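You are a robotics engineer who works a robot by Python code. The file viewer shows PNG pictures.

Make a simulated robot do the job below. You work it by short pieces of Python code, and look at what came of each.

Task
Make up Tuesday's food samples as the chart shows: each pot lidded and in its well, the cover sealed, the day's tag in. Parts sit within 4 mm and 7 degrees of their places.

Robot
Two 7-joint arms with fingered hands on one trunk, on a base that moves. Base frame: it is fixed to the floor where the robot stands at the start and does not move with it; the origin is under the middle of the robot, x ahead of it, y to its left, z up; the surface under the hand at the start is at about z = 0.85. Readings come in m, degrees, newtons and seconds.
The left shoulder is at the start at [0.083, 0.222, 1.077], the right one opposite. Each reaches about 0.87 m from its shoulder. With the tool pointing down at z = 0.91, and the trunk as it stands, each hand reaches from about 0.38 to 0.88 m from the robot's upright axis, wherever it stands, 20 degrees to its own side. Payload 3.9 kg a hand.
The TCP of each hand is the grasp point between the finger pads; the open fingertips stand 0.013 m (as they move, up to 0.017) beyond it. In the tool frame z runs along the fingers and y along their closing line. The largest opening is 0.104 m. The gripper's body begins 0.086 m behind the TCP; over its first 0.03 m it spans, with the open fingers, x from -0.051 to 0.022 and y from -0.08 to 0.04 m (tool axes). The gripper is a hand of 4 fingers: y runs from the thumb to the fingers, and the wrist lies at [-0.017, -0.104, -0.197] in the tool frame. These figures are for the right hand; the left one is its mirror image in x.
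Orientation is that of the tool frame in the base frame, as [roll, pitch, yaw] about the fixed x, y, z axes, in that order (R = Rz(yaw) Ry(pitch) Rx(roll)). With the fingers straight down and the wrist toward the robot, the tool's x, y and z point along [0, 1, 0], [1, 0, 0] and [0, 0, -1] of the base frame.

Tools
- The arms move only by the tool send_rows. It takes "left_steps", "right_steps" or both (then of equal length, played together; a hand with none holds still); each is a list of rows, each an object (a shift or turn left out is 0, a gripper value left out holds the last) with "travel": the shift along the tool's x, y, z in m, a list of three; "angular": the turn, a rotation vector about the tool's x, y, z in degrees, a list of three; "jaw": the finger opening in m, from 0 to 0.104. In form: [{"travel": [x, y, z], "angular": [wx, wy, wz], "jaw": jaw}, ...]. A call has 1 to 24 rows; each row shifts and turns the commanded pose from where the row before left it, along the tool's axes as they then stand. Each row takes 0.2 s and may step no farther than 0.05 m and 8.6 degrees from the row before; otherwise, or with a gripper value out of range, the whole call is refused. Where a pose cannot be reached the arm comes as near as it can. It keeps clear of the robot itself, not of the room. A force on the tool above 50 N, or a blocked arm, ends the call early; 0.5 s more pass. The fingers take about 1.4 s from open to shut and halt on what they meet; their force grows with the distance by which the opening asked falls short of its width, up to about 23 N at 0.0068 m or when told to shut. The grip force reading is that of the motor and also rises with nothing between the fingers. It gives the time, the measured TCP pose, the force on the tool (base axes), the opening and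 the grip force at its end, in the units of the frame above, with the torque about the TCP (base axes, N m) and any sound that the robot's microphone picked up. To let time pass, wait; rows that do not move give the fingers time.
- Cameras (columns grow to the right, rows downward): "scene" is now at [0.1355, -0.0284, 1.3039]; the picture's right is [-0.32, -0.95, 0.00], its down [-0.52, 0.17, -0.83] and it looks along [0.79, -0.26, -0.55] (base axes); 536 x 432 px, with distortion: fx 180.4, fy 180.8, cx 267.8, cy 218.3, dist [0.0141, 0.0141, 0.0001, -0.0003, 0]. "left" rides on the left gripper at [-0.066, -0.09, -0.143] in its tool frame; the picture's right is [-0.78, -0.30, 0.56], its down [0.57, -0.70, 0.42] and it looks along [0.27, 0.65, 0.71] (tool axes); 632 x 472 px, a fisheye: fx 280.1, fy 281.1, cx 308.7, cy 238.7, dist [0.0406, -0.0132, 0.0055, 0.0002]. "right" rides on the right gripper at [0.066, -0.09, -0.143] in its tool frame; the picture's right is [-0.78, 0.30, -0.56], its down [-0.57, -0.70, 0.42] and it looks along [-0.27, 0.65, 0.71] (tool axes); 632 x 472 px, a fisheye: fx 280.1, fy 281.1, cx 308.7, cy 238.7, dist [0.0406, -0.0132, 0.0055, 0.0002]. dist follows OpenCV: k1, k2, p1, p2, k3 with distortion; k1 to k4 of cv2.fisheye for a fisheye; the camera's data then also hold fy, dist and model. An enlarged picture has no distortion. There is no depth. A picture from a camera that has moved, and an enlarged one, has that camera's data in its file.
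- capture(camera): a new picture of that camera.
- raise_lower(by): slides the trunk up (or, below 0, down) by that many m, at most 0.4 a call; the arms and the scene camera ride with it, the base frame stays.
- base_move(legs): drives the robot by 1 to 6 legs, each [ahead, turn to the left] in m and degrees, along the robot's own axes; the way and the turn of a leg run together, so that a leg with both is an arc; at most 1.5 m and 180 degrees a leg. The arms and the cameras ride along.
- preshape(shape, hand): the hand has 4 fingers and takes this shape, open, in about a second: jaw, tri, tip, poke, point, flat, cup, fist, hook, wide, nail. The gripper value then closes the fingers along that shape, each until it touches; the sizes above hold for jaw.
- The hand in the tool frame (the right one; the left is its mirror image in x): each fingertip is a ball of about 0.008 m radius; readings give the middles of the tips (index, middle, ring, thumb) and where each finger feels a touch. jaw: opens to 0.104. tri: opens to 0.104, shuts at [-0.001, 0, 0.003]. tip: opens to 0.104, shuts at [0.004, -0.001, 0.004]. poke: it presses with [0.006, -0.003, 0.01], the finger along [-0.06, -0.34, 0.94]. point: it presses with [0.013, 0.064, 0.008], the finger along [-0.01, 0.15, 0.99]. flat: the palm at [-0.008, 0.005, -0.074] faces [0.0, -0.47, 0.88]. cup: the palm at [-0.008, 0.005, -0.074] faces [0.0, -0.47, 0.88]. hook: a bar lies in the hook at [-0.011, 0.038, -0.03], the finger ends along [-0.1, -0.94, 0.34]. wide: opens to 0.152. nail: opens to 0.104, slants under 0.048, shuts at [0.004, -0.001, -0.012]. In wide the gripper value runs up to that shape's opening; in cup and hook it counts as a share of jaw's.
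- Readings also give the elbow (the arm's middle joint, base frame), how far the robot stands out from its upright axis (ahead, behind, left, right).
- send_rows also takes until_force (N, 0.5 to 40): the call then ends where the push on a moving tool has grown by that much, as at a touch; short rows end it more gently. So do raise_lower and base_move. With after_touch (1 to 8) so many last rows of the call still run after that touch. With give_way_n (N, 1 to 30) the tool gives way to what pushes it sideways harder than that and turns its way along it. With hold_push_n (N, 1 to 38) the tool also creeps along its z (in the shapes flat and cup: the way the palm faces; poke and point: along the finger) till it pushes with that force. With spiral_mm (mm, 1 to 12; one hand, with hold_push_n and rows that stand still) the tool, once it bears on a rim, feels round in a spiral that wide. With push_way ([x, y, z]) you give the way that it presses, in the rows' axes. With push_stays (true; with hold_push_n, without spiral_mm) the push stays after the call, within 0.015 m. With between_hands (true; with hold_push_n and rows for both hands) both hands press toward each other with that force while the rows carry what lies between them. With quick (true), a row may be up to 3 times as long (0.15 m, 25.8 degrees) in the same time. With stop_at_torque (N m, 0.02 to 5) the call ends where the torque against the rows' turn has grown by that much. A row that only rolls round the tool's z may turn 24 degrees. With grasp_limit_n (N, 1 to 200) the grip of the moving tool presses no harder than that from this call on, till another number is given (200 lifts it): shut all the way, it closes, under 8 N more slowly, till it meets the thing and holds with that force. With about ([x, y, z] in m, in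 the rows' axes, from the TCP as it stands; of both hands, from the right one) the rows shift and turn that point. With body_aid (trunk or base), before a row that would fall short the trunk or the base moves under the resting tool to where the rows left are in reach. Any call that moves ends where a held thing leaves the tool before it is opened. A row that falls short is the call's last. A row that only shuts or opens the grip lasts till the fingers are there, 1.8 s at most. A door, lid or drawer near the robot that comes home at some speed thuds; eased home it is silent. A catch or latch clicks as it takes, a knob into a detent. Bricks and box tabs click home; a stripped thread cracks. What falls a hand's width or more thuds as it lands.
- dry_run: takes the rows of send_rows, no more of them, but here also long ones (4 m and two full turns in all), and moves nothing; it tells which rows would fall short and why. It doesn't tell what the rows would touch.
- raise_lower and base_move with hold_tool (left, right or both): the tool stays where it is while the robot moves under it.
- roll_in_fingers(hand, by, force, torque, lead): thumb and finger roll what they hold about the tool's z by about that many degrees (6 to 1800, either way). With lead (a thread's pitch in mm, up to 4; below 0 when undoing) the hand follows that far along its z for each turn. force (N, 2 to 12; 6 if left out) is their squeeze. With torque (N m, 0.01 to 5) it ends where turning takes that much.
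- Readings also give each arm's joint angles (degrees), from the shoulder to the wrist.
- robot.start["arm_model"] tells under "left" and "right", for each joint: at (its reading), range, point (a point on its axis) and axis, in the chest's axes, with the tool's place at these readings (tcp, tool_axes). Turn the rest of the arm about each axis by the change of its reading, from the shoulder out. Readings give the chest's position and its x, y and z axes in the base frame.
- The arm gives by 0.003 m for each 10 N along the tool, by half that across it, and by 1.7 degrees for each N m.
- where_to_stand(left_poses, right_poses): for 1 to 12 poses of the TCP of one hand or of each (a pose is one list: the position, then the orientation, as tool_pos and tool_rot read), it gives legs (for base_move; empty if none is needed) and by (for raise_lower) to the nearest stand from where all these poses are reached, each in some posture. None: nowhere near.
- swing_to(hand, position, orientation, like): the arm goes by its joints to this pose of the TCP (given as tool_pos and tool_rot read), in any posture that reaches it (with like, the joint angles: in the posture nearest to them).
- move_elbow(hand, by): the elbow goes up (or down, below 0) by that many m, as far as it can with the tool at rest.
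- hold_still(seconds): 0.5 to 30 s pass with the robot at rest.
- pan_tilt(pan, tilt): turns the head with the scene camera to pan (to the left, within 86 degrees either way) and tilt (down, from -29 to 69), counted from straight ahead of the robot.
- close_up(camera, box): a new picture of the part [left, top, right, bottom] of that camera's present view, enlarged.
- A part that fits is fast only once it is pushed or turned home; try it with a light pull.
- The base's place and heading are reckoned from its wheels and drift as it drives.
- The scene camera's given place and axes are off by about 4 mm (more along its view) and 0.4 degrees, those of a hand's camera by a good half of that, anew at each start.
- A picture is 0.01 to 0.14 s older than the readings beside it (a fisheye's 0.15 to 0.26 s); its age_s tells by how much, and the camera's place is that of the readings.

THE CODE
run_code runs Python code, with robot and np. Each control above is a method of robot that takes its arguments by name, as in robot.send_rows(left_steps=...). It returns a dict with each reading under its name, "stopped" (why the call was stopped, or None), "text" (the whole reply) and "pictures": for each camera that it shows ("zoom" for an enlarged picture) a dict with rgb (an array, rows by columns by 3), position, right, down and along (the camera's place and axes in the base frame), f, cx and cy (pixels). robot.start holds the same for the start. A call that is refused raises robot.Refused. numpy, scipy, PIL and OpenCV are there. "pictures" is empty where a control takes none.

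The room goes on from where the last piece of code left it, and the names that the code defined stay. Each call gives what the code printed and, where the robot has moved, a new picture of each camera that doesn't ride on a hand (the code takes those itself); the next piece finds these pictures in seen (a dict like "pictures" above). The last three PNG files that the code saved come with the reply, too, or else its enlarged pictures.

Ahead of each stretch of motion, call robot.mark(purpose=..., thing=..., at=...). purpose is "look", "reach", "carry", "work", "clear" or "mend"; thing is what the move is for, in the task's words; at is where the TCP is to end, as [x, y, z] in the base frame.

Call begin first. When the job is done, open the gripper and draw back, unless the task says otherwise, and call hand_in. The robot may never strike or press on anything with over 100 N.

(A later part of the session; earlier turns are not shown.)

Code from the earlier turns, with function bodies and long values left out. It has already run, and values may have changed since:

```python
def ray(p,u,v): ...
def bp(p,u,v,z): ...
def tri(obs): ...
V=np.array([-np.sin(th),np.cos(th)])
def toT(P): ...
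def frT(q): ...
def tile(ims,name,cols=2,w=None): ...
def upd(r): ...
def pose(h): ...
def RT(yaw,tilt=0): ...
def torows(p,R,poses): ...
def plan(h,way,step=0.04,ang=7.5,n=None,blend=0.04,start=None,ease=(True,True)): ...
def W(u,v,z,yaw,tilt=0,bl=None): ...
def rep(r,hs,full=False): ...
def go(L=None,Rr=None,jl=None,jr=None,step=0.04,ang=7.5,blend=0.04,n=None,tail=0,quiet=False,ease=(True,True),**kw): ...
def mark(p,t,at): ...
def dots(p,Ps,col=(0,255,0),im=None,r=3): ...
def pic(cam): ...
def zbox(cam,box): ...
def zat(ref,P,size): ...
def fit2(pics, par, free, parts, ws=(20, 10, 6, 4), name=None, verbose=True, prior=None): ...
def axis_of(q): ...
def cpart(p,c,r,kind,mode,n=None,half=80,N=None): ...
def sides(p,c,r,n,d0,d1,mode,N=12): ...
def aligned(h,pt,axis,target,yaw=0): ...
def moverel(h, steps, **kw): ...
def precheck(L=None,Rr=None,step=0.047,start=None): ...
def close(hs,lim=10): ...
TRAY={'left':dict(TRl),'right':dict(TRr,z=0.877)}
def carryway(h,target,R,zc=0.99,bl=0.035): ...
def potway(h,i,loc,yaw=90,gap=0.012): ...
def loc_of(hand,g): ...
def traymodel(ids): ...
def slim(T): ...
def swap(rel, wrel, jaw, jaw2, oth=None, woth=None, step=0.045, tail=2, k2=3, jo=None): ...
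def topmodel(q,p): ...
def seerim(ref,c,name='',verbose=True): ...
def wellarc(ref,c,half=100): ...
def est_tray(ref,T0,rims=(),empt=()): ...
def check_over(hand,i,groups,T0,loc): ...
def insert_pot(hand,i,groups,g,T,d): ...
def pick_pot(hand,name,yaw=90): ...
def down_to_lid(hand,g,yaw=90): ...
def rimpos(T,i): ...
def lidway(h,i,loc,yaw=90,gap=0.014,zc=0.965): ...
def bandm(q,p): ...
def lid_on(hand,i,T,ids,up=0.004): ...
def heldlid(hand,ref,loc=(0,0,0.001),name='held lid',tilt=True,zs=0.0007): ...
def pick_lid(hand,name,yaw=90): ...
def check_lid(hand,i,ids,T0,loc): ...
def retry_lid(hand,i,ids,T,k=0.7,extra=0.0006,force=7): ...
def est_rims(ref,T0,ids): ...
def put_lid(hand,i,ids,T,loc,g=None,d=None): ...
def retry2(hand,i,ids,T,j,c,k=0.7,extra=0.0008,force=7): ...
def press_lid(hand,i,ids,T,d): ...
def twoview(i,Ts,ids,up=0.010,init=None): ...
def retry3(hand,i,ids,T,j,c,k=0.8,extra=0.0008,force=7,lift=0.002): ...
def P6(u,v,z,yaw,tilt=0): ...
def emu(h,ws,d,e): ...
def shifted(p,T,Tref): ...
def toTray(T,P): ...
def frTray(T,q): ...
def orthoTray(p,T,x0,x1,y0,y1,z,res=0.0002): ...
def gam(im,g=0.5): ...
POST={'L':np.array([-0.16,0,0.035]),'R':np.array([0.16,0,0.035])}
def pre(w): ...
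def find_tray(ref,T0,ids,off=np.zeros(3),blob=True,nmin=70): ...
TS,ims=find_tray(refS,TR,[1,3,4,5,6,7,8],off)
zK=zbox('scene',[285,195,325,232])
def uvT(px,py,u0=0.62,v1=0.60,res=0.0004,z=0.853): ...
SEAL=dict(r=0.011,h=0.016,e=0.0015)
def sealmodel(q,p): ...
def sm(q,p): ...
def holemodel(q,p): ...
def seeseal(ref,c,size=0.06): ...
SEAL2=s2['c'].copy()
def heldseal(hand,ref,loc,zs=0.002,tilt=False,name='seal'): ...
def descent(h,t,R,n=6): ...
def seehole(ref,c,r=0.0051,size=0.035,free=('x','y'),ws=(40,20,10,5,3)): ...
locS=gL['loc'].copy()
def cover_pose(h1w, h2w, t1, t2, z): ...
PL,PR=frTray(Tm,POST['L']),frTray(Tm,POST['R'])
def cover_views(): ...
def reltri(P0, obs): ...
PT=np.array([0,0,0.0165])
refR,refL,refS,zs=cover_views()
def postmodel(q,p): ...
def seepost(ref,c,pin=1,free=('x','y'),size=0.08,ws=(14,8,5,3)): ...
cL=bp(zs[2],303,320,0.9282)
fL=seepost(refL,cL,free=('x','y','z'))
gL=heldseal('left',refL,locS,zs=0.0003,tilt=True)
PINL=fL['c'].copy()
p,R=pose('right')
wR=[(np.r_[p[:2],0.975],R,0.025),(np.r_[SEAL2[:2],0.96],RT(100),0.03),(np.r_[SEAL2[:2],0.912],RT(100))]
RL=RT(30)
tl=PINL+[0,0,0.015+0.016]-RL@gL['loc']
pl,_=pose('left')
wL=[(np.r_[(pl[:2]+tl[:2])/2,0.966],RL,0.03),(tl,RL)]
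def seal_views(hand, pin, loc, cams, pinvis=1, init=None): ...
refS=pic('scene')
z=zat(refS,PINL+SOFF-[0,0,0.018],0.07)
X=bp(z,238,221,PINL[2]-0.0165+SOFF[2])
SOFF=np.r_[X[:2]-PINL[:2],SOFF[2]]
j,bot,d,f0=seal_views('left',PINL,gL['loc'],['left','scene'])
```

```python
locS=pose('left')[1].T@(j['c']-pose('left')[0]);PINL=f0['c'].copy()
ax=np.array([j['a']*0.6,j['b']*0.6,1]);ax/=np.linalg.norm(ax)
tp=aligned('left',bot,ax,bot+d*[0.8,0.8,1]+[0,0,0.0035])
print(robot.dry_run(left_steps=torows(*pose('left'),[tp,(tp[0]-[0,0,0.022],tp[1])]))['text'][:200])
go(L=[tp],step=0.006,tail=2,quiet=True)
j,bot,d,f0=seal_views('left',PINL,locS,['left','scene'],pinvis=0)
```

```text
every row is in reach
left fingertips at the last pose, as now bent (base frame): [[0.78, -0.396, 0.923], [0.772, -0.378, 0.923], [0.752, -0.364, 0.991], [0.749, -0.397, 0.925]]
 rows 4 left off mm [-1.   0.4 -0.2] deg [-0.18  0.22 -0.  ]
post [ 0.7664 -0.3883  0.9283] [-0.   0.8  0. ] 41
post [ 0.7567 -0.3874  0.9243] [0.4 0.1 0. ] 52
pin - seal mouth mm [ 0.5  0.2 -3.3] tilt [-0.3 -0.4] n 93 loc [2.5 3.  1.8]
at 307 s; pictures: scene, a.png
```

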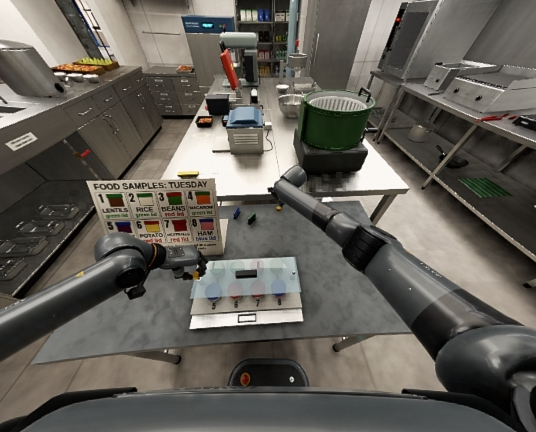

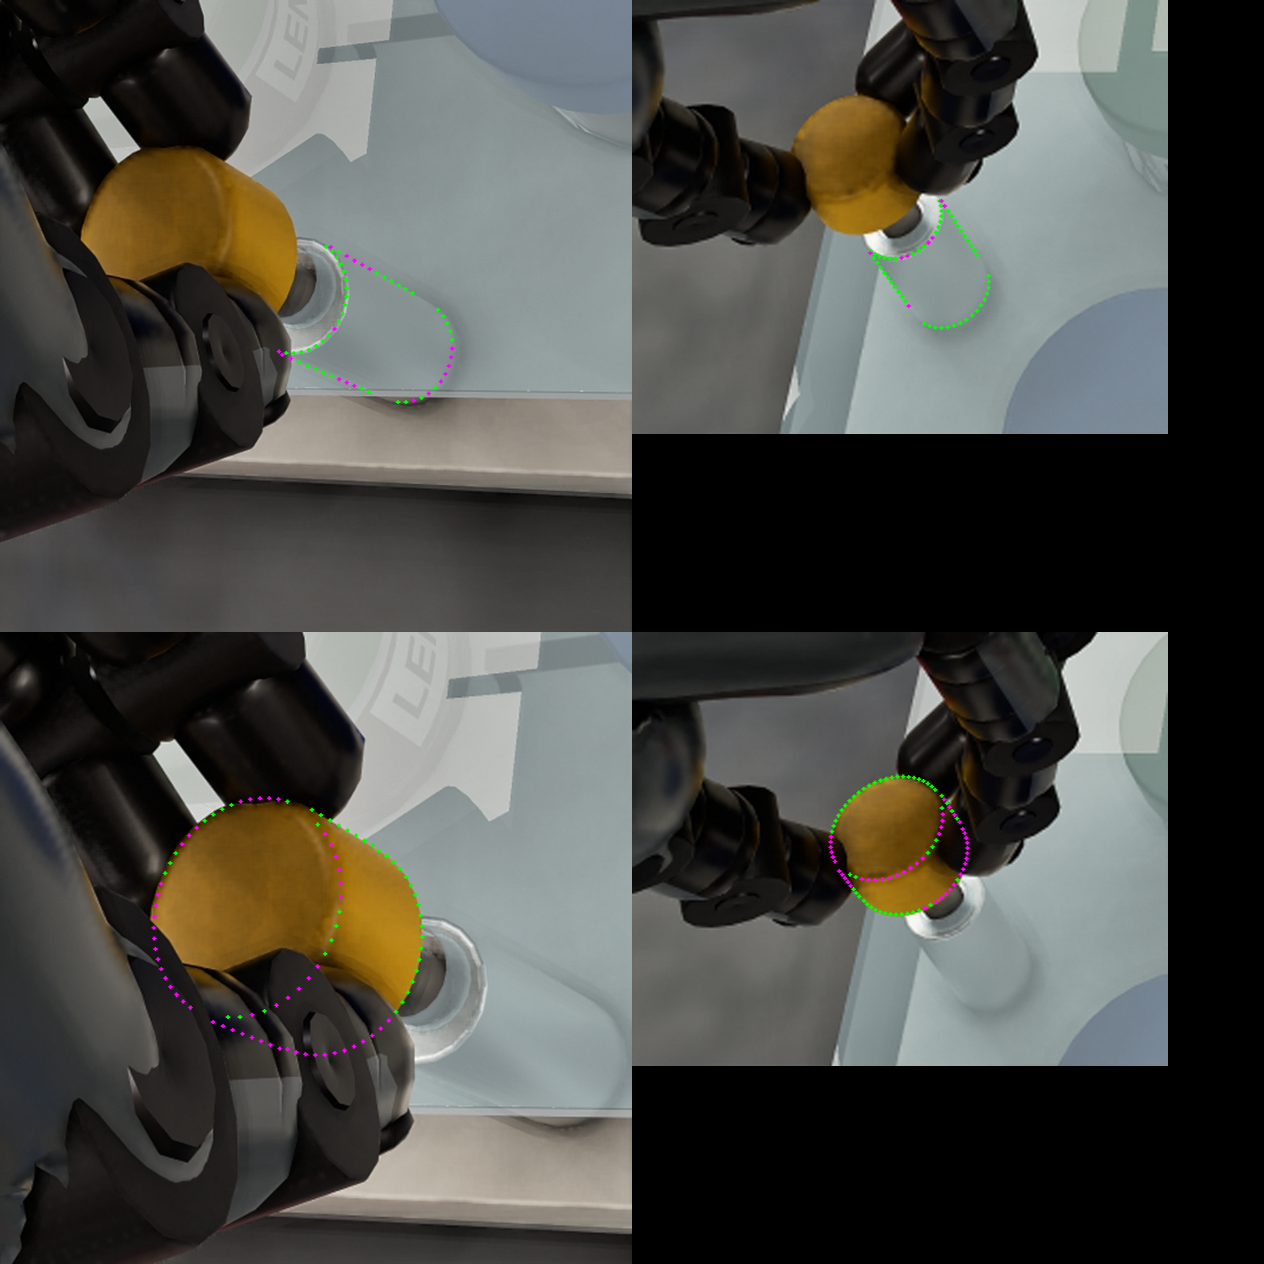

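```python
mark('work','yellow seal on the left post',pose('left')[0]-[0,0,0.016])
r=moverel('left',[[0.0003,0.0001,-0.002]]+[[0,0,-0.003]]*8,until_force=8)
j,bot,d,f0=seal_views('left',f0['c'],locS,['left','scene'],pinvis=0)
```

```text
t 309.5 stopped: stopped in row 8 (left hand): the force on the tool changed by as much as was asked; the commanded pose now lies on the row's line, as far along as the tool got
{'left_touch': [[-0.0051, 0.0092, 0.0041], [0.0081, 0.0077, 0.0044], None, [-0.0002, -0.0109, 0.0045]], "left joints allow a turn about the tool's z of": [200.0, -140.0], 'heard': 'snap', 'stopped in row 8 (left hand)': "the force on the tool changed by as much as was asked; the commanded pose now lies on the row's line, as far along as the tool got"}
left {'tool_pos': [0.7653, -0.3934, 0.9353], 'tool_rot': [-178.5, 0.4, 108.1], 'force': [-1.2, -0.8, 0.4], 'ft_torque': [-0.02, -0.01, -0.02], 'width': 0.0118, 'grip_force': 13.7, 'fingertips': [[-0.0087, 0.0131, 0.0043], [0.011, 0.0119, 0.0039], [0.0297, -0.0039, -0.0649], [0.0002, -0.0168, 0.0036]], 'joint angles': [-16.8, 73.3, -11.0, 138.6, 69.3, -50.0, -16.9], 'elbow': [0.4216, -0.6551, 1.1933]}
 moved mm [  1.5  -1.5 -14.2]
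post [ 0.7671 -0.3902  0.9283] [ 0.7 -1.9  0. ] 33
post [ 0.7564 -0.3877  0.9243] [ 0.1 -1.   0. ] 38
pin - seal mouth mm [-0.1  0.1 10.9] tilt [-0.9  0.7] n 99 loc [2.7 2.7 1.9]
at 310 s; pictures: scene, a.png
```

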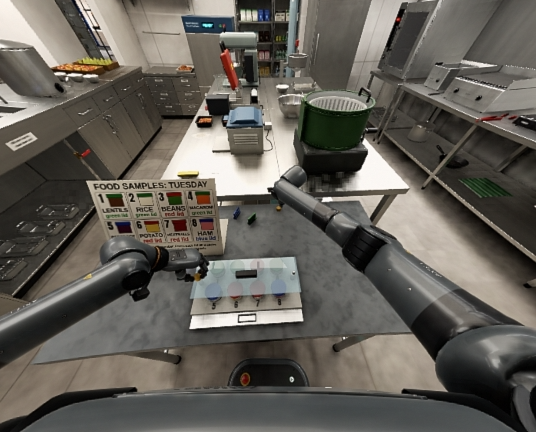

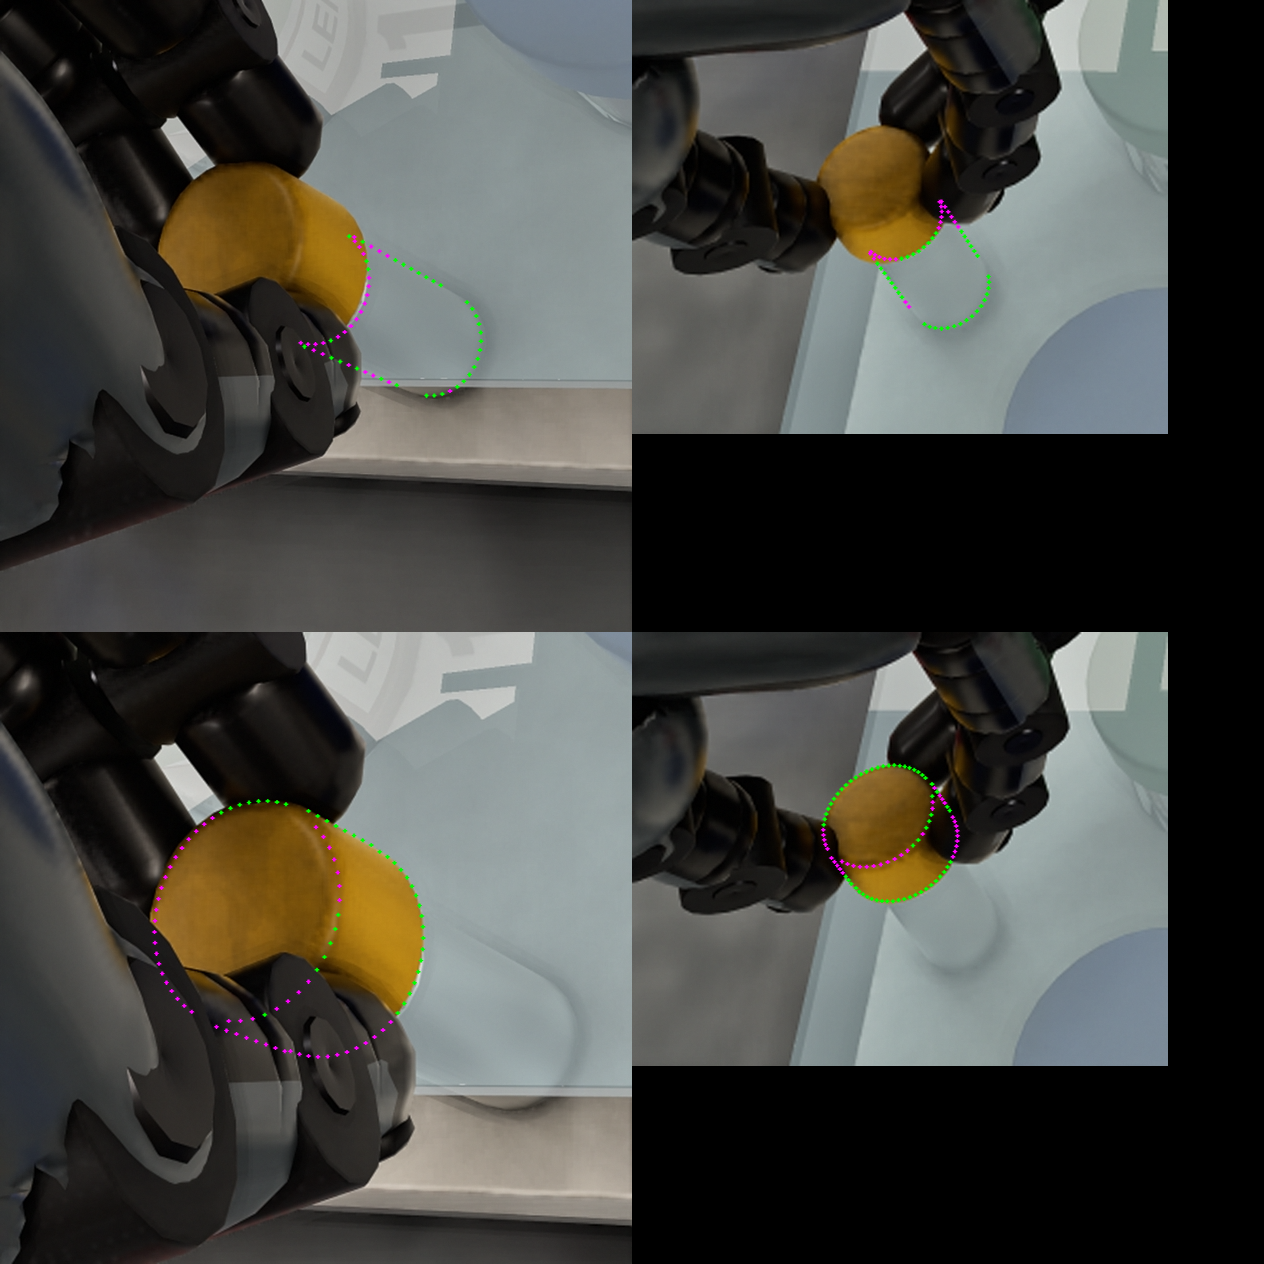

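```python
r=moverel('left',[[0,0,0.0008]]*5,until_force=2)
j,bot,d,f0=seal_views('left',f0['c'],locS,['left','scene'],pinvis=0)
refR=pic('right');refS=pic('scene');s2=seeseal(refR,SEAL2);print(toT(s2['c']))
tile([refR,s2['ims'][0],zat(refR,frT([0.86,0.555,0.865]),0.1),zbox('scene',[262,160,342,224])],'b.png')
```

```text
t 310.7 stopped: stopped in row 3 (left hand): the force on the tool changed by as much as was asked; the commanded pose now lies on the row's line, as far along as the tool got
{'left_touch': [[-0.005, 0.0083, 0.0044], [0.0074, 0.0077, 0.0036], None, [0.0003, -0.0105, 0.0045]], "left joints allow a turn about the tool's z of": [200.0, -30.0], 'stopped in row 3 (left hand)': "the force on the tool changed by as much as was asked; the commanded pose now lies on the row's line, as far along as the tool got"}
left {'tool_pos': [0.7652, -0.3933, 0.9355], 'tool_rot': [-178.5, 0.4, 108.1], 'force': [-0.3, -1.6, -0.7], 'ft_torque': [-0.04, 0.02, 0.01], 'width': 0.0117, 'grip_force': 13.9, 'fingertips': [[-0.0087, 0.0131, 0.0043], [0.011, 0.0119, 0.0039], [0.0297, -0.0039, -0.0649], [0.0002, -0.0168, 0.0036]], 'joint angles': [-17.0, 73.3, -10.9, 138.7, 69.3, -49.9, -17.0], 'elbow': [0.4216, -0.6551, 1.1933]}
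 moved mm [-0.1  0.1  0.2]
post [ 0.7671 -0.3898  0.9283] [0.  0.4 0. ] 25
post [ 0.7566 -0.3874  0.9243] [-0.4  1.1  0. ] 37
pin - seal mouth mm [-0.   0.3 10.8] tilt [-1.1  0.2] n 100 loc [2.6 2.6 1.9]
 {'x': 1.1327, 'y': -0.0934, 'z': 0.8662, 'inl': 0.9263, 'n': 88.0}
[0.7106 0.5539 0.8662]
at 311 s; pictures: scene, a.png, b.png
```

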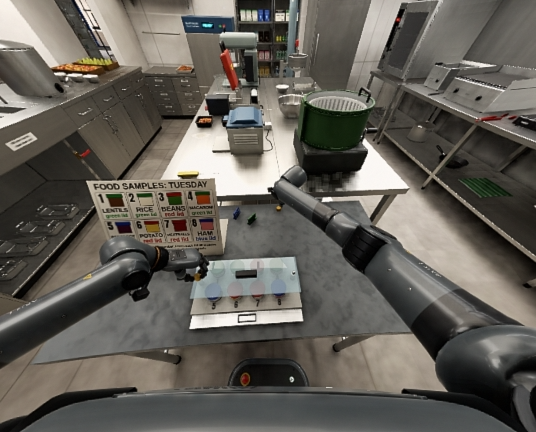

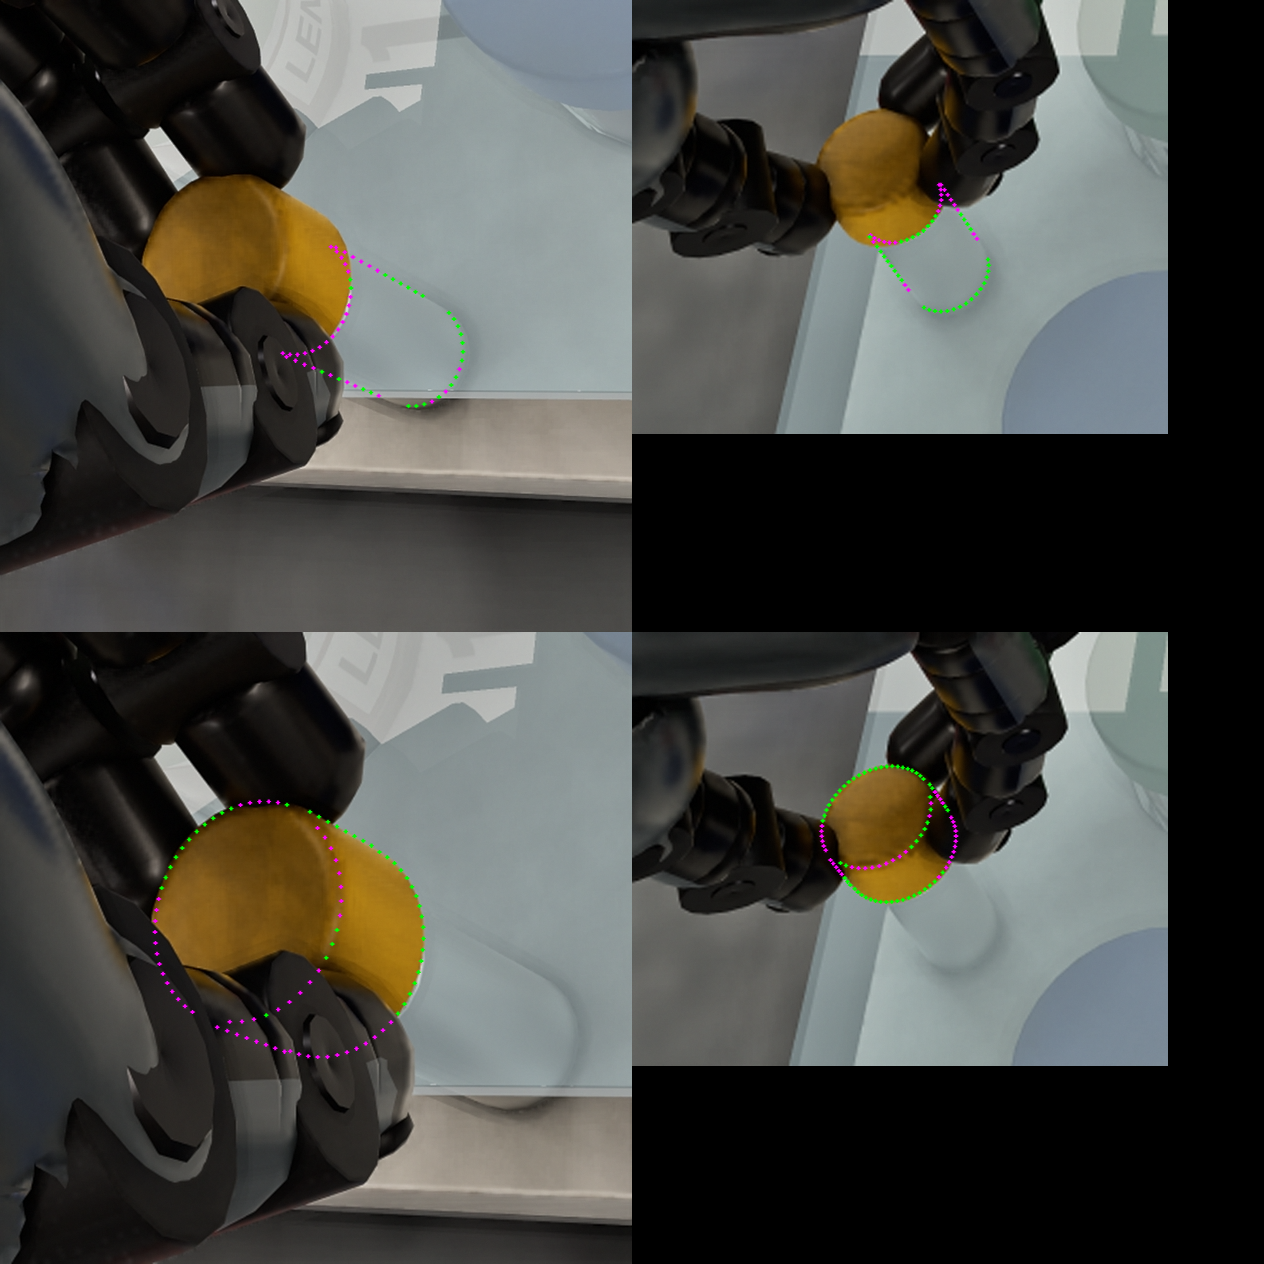

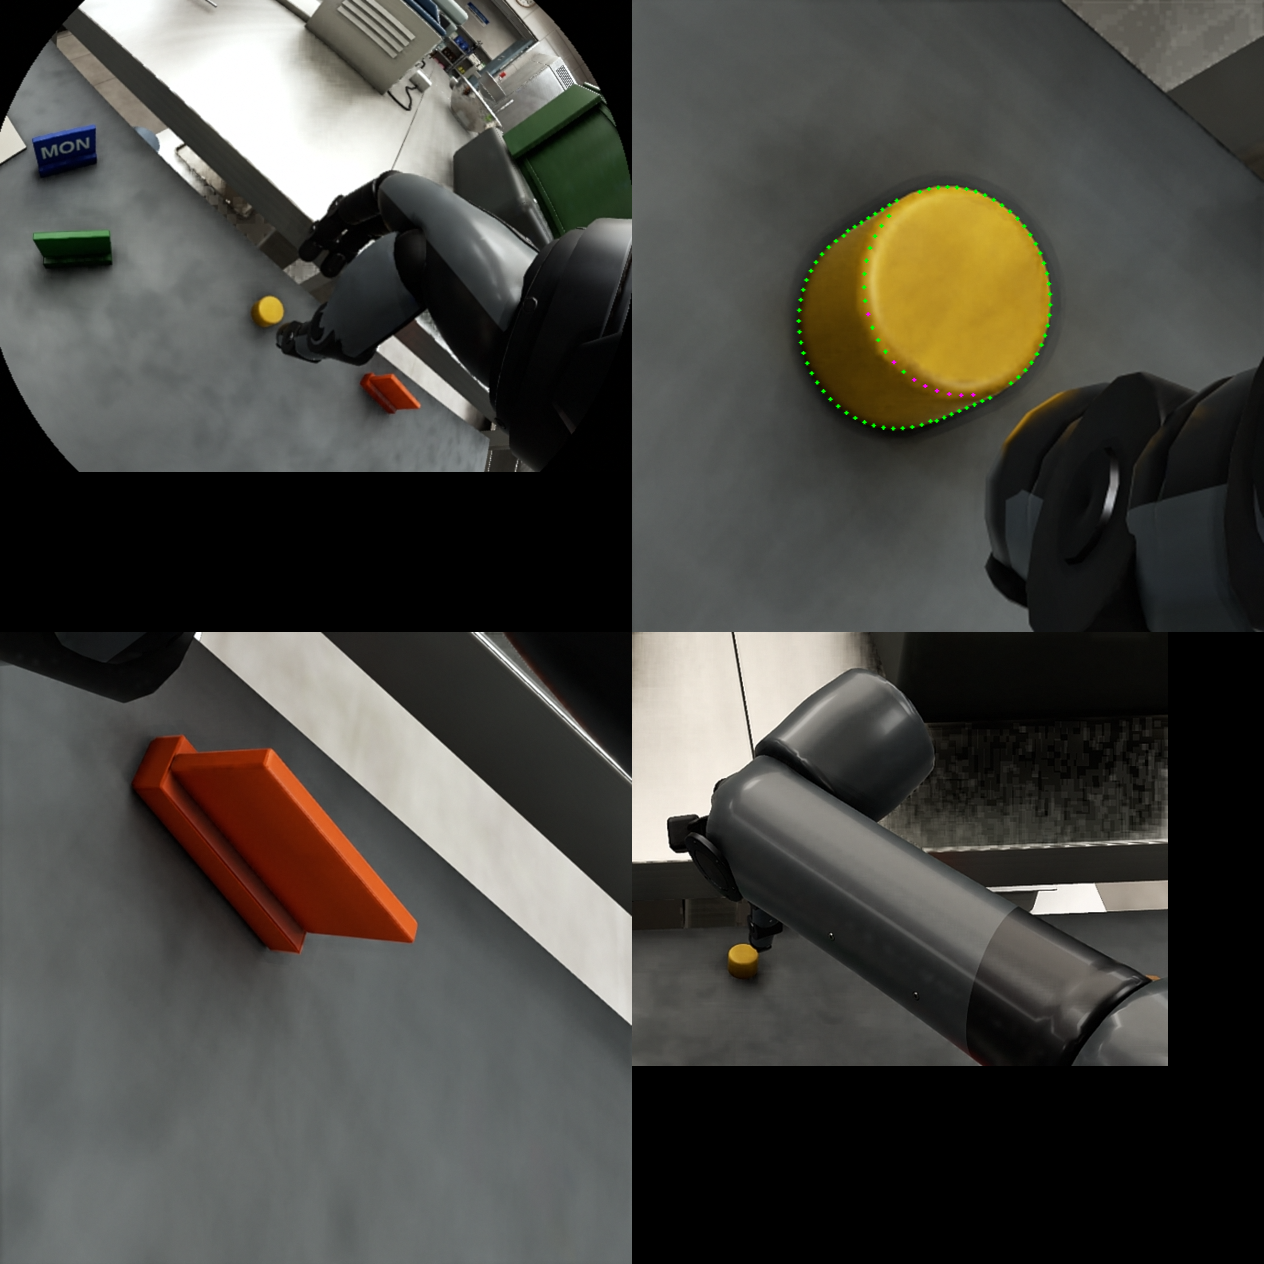

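```python
zS=zbox('scene',[262,160,342,224]);zS=shifted(zS,TS,TRAY['right'])
def vz(obs):
    A=[];b=[]
    for p,u,v in obs:
        o,d=ray(p,u,v);o2=toT(o)[1:];d2=np.array([d[:2]@V,d[2]]);n=np.array([d2[1],-d2[0]]);n/=np.linalg.norm(n);A.append(n);b.append(n@o2)
    return np.linalg.lstsq(np.array(A),np.array(b),rcond=None)[0]
print('steel edge v,z',vz([(refR,200,132),(zS,50,228)]),vz([(refR,280,192),(zS,368,214)]))
zT=zat(refR,frT([0.86,0.555,0.865]),0.1);zK2=shifted(zK,TS,TRAY['right'])
for n,a_,b_ in (('top left',(270,124),(238,82)),('top right',(413,298),(358,91)),('foot left front bottom',(133,158),(226,156)),('foot right front top',(300,319),(346,149))):
    X,e=tri([(zT,*a_),(zK2,*b_)]);print(n,toT(X),e)
```

```text
steel edge v,z [0.5157 0.9924] [0.533  0.9811]
top left [0.8315 0.5683 0.8855] [0.0011, 0.0011]
top right [0.8806 0.5604 0.8853] [0.0014, 0.0014]
foot left front bottom [0.8296 0.5602 0.8495] [0.0015, 0.0015]
foot right front top [0.8785 0.5527 0.8589] [0.0014, 0.0014]
at 311 s; pictures: 1130_zoom.png, 1131_zoom.png
```

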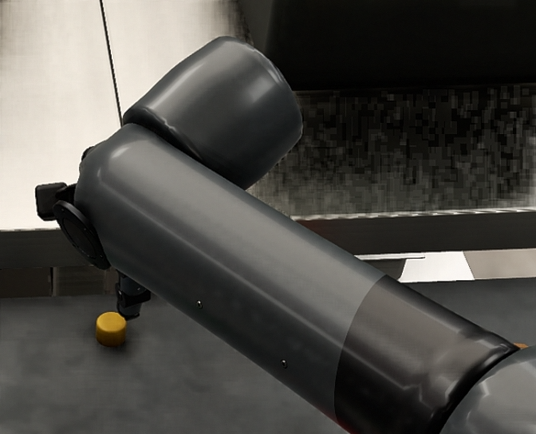

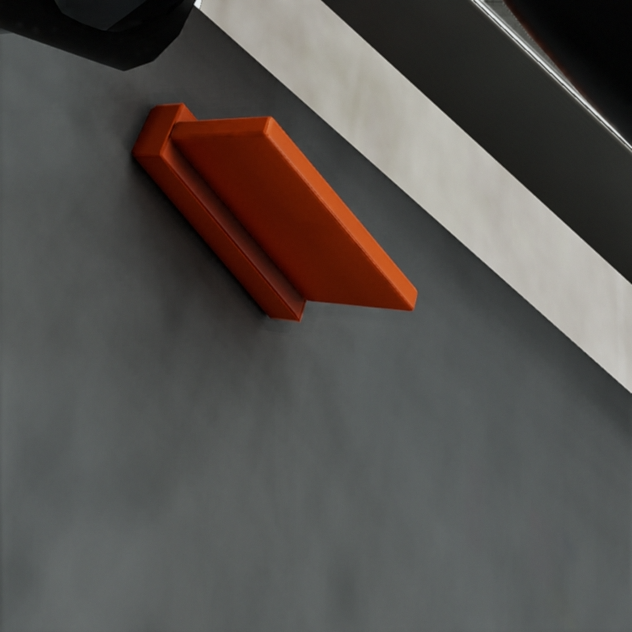

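```python
RR=RT(100);tR=np.r_[s2['c'][:2],0.8655]-RR@np.array([-0.001,0.0015,0])
mark('reach','yellow seal',tR)
r=upd(robot.send_rows(right_steps=descent('right',tR,RR),until_force=3));rep(r,['right'])
gR=heldseal('right',pic('right'),(-0.001,0.0015,0.0));ims=[gR['ims'][0]]
if not r['stopped'] and gR['n']>50 and np.hypot(*gR['loc'][:2])<0.005:
    sx=gR['loc'][0]+0.0012;sx=float(0.6*sx) if abs(sx)>0.0015 else 0.
    r=upd(robot.send_rows(right_steps=([{'travel':[sx,0,0],'jaw':0.035}] if sx else [])+[{'jaw':0.0},{'travel':[0,0,0]}],grasp_limit_n=14));rep(r,['right'])
    gR=heldseal('right',pic('right'),(-0.002,0.002,gR['loc'][2]));ims.append(gR['ims'][0])
tile(ims,'a.png')
```

```text
t 313.3 stopped: None
{'left_mean force': [-0.06, -0.59, 0.33], 'left_touch': [[-0.0051, 0.0092, 0.0038], [0.0069, 0.0079, 0.0038], None, [0.0002, -0.0112, 0.0036]], 'right_mean force': [0.11, -0.33, 0.04], "right joints allow a turn about the tool's z of": [20.0, -10.0]}
right {'tool_pos': [1.1317, -0.0943, 0.8648], 'tool_rot': [-179.9, -0.2, 177.8], 'force': [-0.1, 1.7, 0.5], 'ft_torque': [0.01, 0.01, 0.0], 'width': 0.0452, 'grip_force': 0.0, 'fingertips': [[0.0104, 0.0298, 0.004], [-0.0113, 0.0303, 0.0043], [-0.0295, -0.007, -0.054], [0.0004, -0.032, 0.0029]], 'joint angles': [60.4, 7.7, -53.7, 31.8, 38.4, -40.2, 28.8], 'elbow': [1.1583, -0.5393, 1.1531]}
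seal top [ 1.1332 -0.092   0.8647] in tool mm [-1.4  2.4  0.1] tilt [0.2 0.1] n 83
t 315.2 stopped: None
{'left_mean force': [-0.18, -0.72, 0.06], 'left_touch': [[-0.0042, 0.0094, 0.0037], [0.007, 0.0081, 0.0038], None, [-0.0001, -0.0112, 0.0042]], 'right_mean force': [0.13, 0.05, 0.13], 'right_touch': [[0.005, 0.0083, 0.0046], [-0.0075, 0.0076, 0.0037], None, [-0.0011, -0.0111, 0.0036]], "right joints allow a turn about the tool's z of": [20.0, -10.0]}
right {'tool_pos': [1.1318, -0.0944, 0.8648], 'tool_rot': [-179.9, -0.2, 177.8], 'force': [0.3, 0.6, -0.3], 'ft_torque': [0.04, 0.01, 0.0], 'width': 0.0142, 'grip_force': 10.4, 'fingertips': [[0.0085, 0.0128, 0.0043], [-0.0117, 0.0133, 0.0033], [-0.0307, -0.007, -0.0568], [0.0001, -0.0183, 0.0036]], 'joint angles': [60.4, 7.7, -53.7, 31.8, 38.4, -40.2, 28.9], 'elbow': [1.1583, -0.5393, 1.1531]}
seal top [ 1.1343 -0.0941  0.8654] in tool mm [-2.4  0.4 -0.6] tilt [0.2 0.1] n 43
at 315 s; pictures: scene, a.png
```

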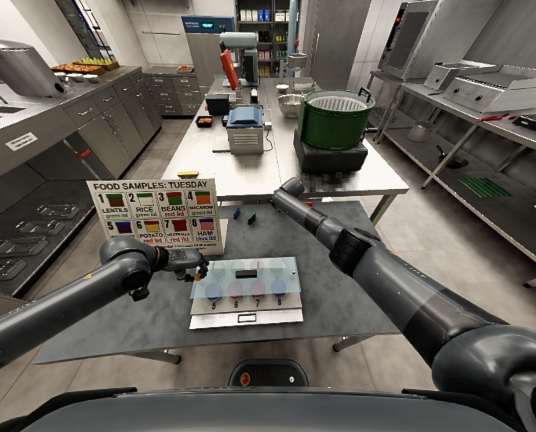

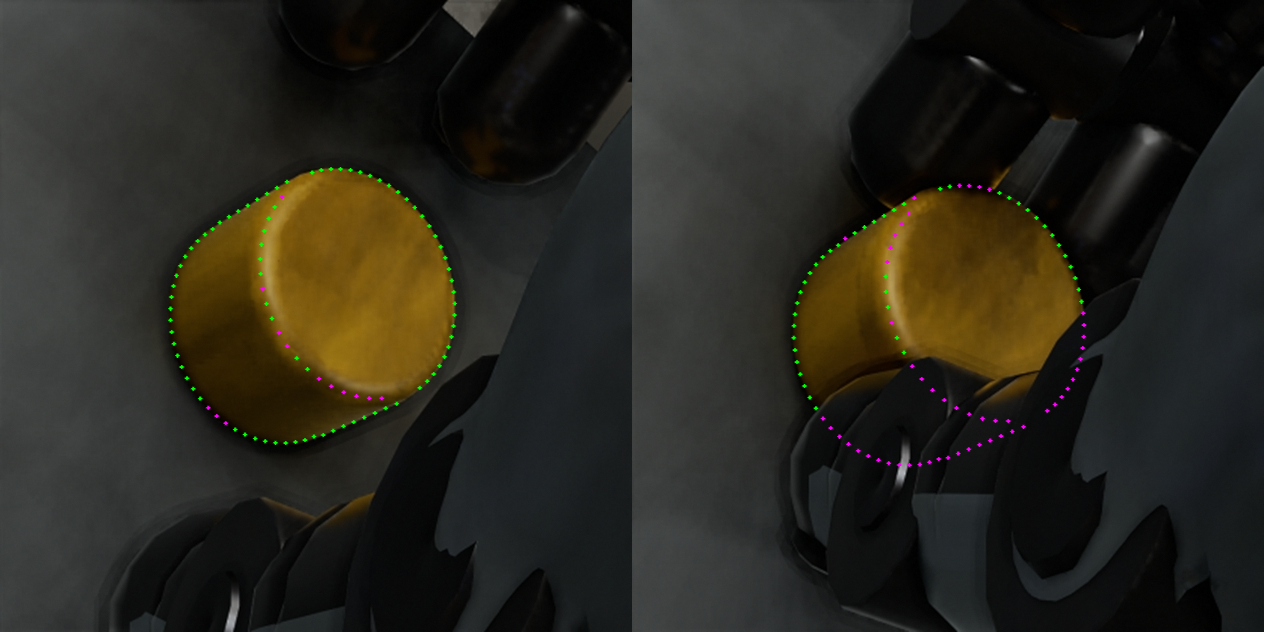

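```python
locS=np.array([-0.0025,0.0018,0.0]);PINR=PR+PT
RR=RT(160);tr=PINR+[0,0,0.015+0.016]-RR@locS;p,R=pose('right');pl,Rl=pose('left')
wR=[(np.r_[p[:2],0.93],R,0.04),(np.r_[frT([0.735,0.30,0])[:2],0.98],RT(145),0.04),(np.r_[tr[:2],0.975],RR,0.012),(tr,RR)]
wL=[(np.r_[pl[:2],0.97],Rl,0.02),W(0.30,0.17,0.99,30)]
print(robot.dry_run(right_steps=torows(p,R,plan('right',wR,0.045)+[(tr-[0,0,0.035],RR)]))['text'][:200])
if precheck(wL,wR):
    mark('carry','yellow seal to the right post',tr)
    r=swap('left',wL,0.04,None,'right',wR)
    SOFF=np.array([-0.0085,0.002,-0.004])
    j,bot,d,f0=seal_views('right',PINR,locS,['right','scene'])
```

```text
every row is in reach
right fingertips at the last pose, as now bent (base frame): [[1.063, -0.456, 0.92], [1.073, -0.44, 0.921], [1.1, -0.434, 0.981], [1.094, -0.466, 0.921]]
check: 12 rows; every row is in reach ; arms apart 0.251 chart 0.102
t 319.7 stopped: None
{'left_mean force': [-0.38, -0.07, -0.01], 'right_mean force': [0.11, 0.05, -0.05], 'right_touch': [[0.0049, 0.0079, 0.0042], [-0.0081, 0.0078, 0.0036], None, [-0.0014, -0.0112, 0.0038]], "left joints allow a turn about the tool's z of": [170.0, -30.0], "right joints allow a turn about the tool's z of": [130.0, -200.0]}
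left {'tool_pos': [0.6484, -0.3812, 0.9887], 'tool_rot': [180.0, 0.0, 107.7], 'force': [-0.5, -0.2, -0.1], 'ft_torque': [0.01, 0.0, 0.01], 'width': 0.0388, 'grip_force': 0.1, 'fingertips': [[-0.0091, 0.028, 0.0038], [0.0115, 0.0283, 0.0035], [0.03, -0.0072, -0.0542], [-0.0006, -0.029, 0.0027]], 'joint angles': [-37.9, 68.7, 25.7, 133.7, 95.7, -62.1, -41.5], 'elbow': [0.4122, -0.7247, 1.21]}
right {'tool_pos': [1.0777, -0.4553, 0.9576], 'tool_rot': [-179.7, 0.1, -122.4], 'force': [-0.4, 0.4, 0.1], 'ft_torque': [-0.04, 0.01, -0.01], 'width': 0.0122, 'grip_force': 14.1, 'fingertips': [[0.0085, 0.0128, 0.0043], [-0.011, 0.0122, 0.0027], [-0.0302, -0.0045, -0.0654], [0.0004, -0.0167, 0.0028]], 'joint angles': [18.9, 63.7, -42.6, 137.8, 62.2, -57.2, -7.9], 'elbow': [1.3858, -0.7783, 1.1549]}
 rows 12 left off mm [-2.   0.9 -1.3]
 rows 12 right off mm [-0.7  0.  -1.6]
post [ 1.0774 -0.4528  0.9282] [-0.9 -0.6  0. ] 32
post [ 1.0698 -0.4509  0.9242] [ 0.  -0.6  0. ] 70
pin - seal mouth mm [ -2.2   2.6 -17.7] tilt [1.8 0.6] n 53 loc [-1.3 -2.  -4.4]
at 320 s; pictures: scene, a.png
```

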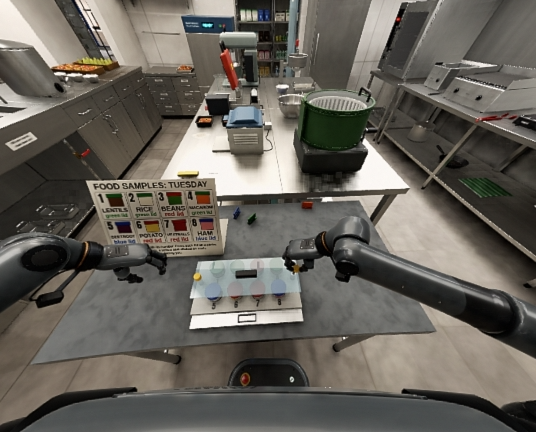

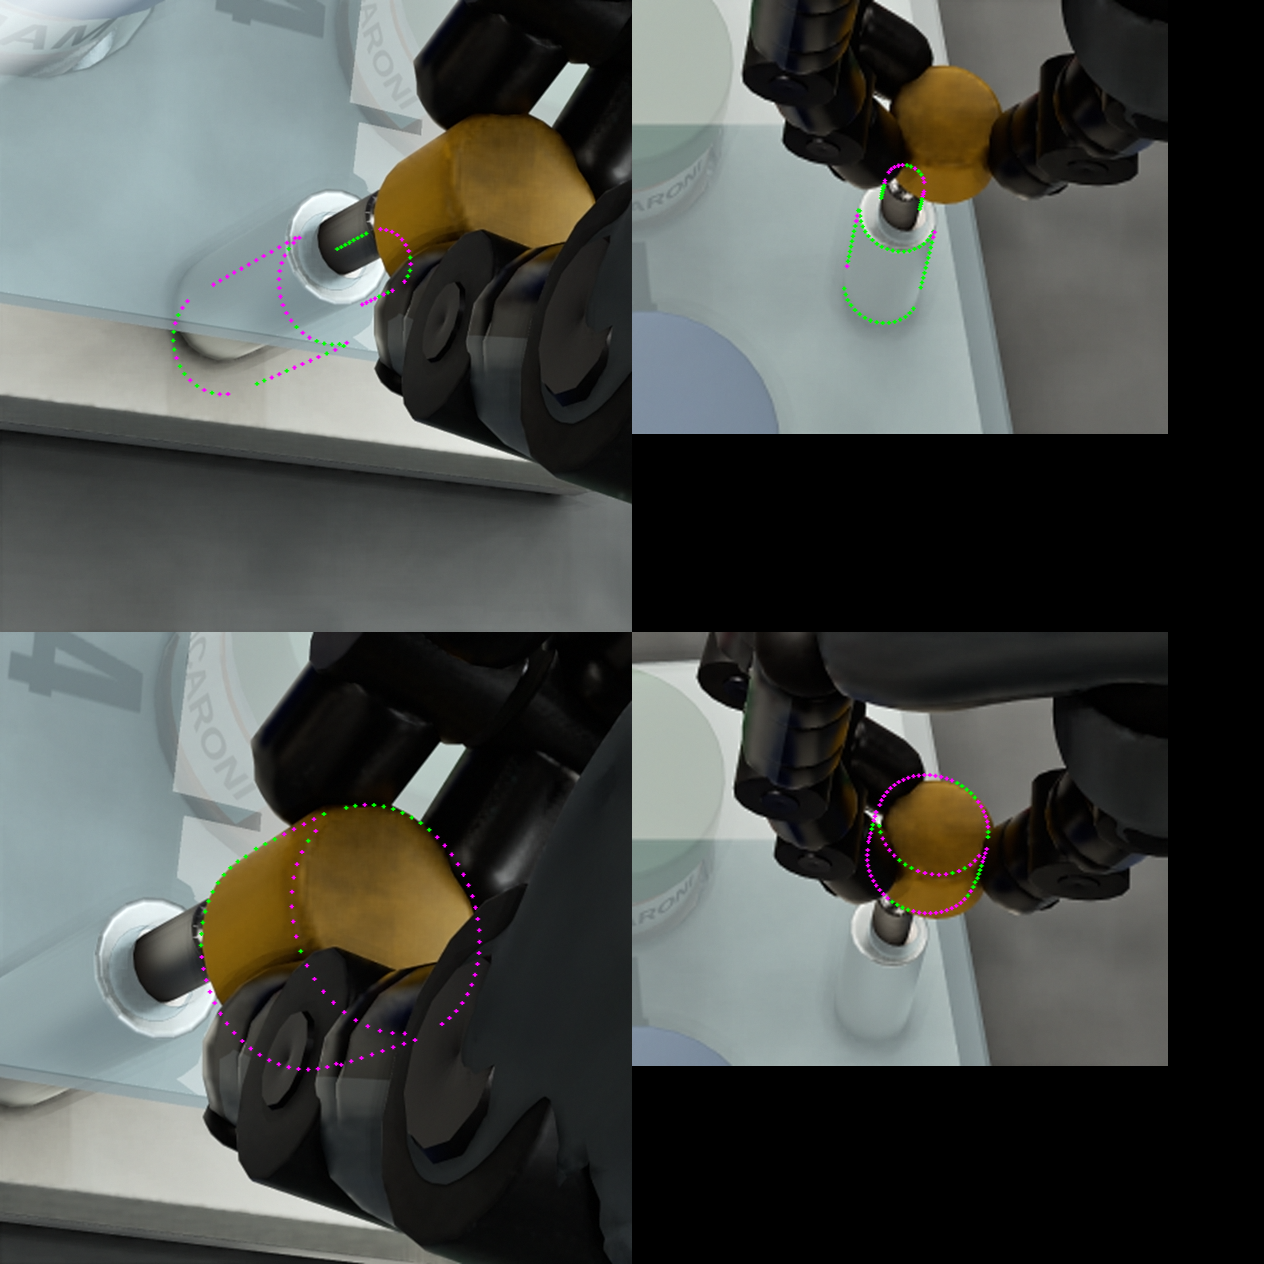

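```python
X=bp(f0['p'],339,247,PINR[2]-0.0165);PINS=PINR+SOFF+[0,-0.0006,0];PINR=np.r_[X[:2],PINR[2]];SOFF=PINS-PINR;print(PINR,SOFF)
j,bot,d,f0=seal_views('right',PINR,locS,['right','scene'])
```

```text
[ 1.0722 -0.4508  0.9282] [-0.0025 -0.     -0.004 ]
post [ 1.072  -0.4511  0.9282] [-0.2 -0.3  0. ] 58
post [ 1.0698 -0.4509  0.9242] [ 0. -0.  0.] 68
pin - seal mouth mm [ -5.   -0.9 -10.9] tilt [ 3.1 -7.2] n 77 loc [-2.7  1.5  2.6]
at 320 s; pictures: a.png
```

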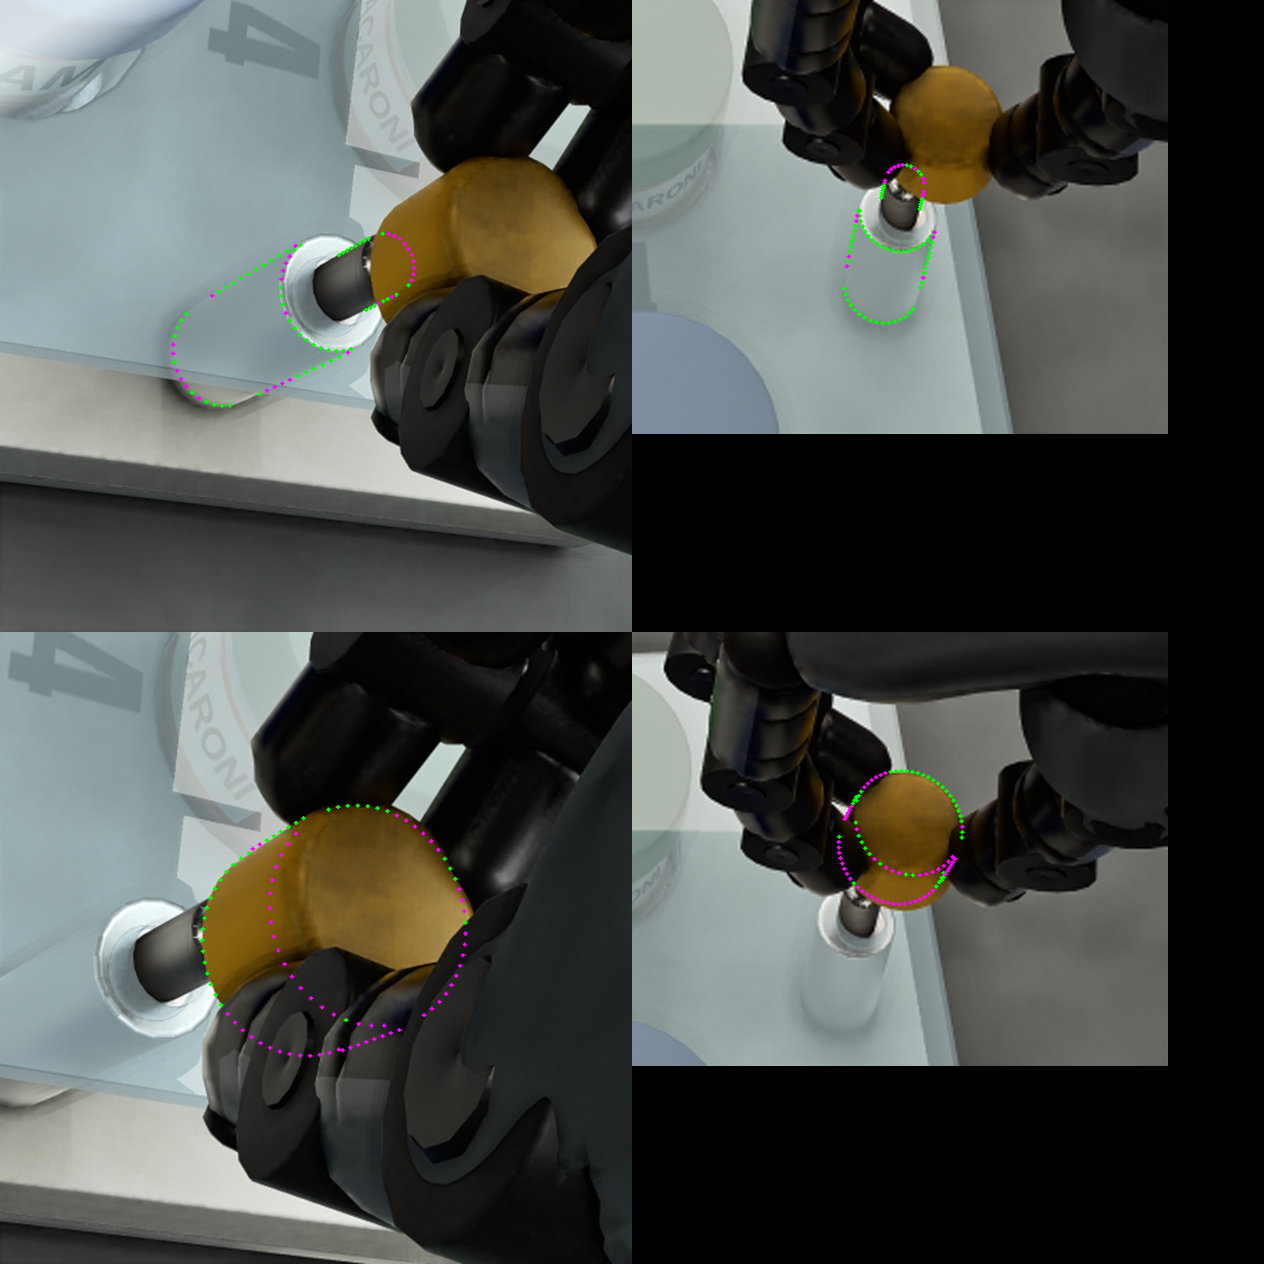

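```python
refL=pic('left');z=zat(refL,PR+[0,0,0.02],0.08);tile([refL,dots(z,[PR,PR+PT,frTray(TRAY['left'],POST['R'])])],'b.png')
```

```text
at 320 s; pictures: b.png
```

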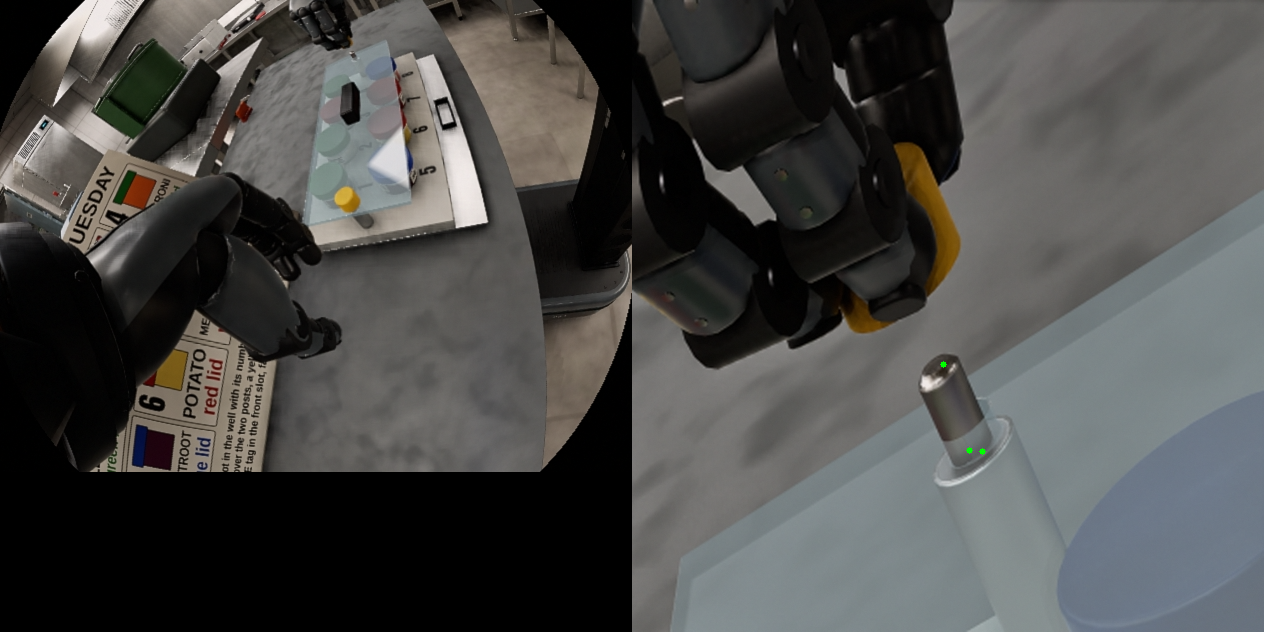

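```python
def sealmodel2(q,p):
    c=np.array([q['x'],q['y'],q['z']]);n=axis_of(q)
    return [cpart(p,c-0.0006*n,q['r']-0.0003,'far','hue',n,85,30),cpart(p,c-(q['h']-0.0005)*n,q['r']-0.0003,'near','hue',n,88,30)]+sides(p,c,q['r'],n,0.002,q['h']-0.002,'hue',10)
def seal_views3(hand,pins,loc,pinvis=1,dz=0):
    p,R=pose(hand);c=p+R@loc+[0,0,dz];ps=[];ims=[];f0=None
    for cam in pins:
        ref=pic(cam);f=seepost(ref,pins[cam],pin=pinvis if cam!='left' else 1,ws=(12,8,5,3),size=0.08 if cam!='scene' else 0.07);ims.append(f['ims'][0]);pins[cam]=f['c']
        if f0 is None: f0=f
        z=dict(zat(ref,c+f['c']-f0['c']-[0,0,0.012],0.06));z['position']=z['position']+f0['c']-f['c'];ps.append(z)
    j=fit2(ps,dict(SEAL,x=c[0],y=c[1],z=c[2],a=0,b=0),['x','y','z'],sealmodel2,ws=(20,10,6,4),verbose=False);print('upright',np.round((f0['c']-j['c']+[0,0,0.016])*1000,1),j['n'])
    j=fit2(ps,j,['x','y','z','a','b'],sealmodel2,ws=(5,3),verbose=False)
    bot=j['c']-j['h']*axis_of(j);d=f0['c']-bot
    print('pin - seal mouth mm',np.round(d*1000,1),'tilt',np.round(np.degrees([j['a'],j['b']]),1),'n',j['n'],'loc',np.round(R.T@(j['c']-p)*1000,1))
    tile(ims+j['ims'],'a.png',len(pins));return j,bot,d,f0
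pins={'right':f0['c'].copy(),'scene':PINS.copy(),'left':bp(z,936-632,369,PINR[2])}
j,bot,d,f0=seal_views3('right',pins,np.array([-0.0027,0.002,0.002]))
```

```text
post [ 1.072  -0.4511  0.9282] [-0. -0.  0.] 60
post [ 1.0698 -0.4509  0.9242] [ 0. -0.  0.] 68
post [ 1.0801 -0.4509  0.9282] [1.7 0.  0. ] 64
upright [ -5.3   0.6 -11.6] 76
pin - seal mouth mm [ -5.6   0.4 -11.6] tilt [-1.  -1.4] n 90 loc [-2.7  2.1  1.8]
at 320 s; pictures: a.png
```

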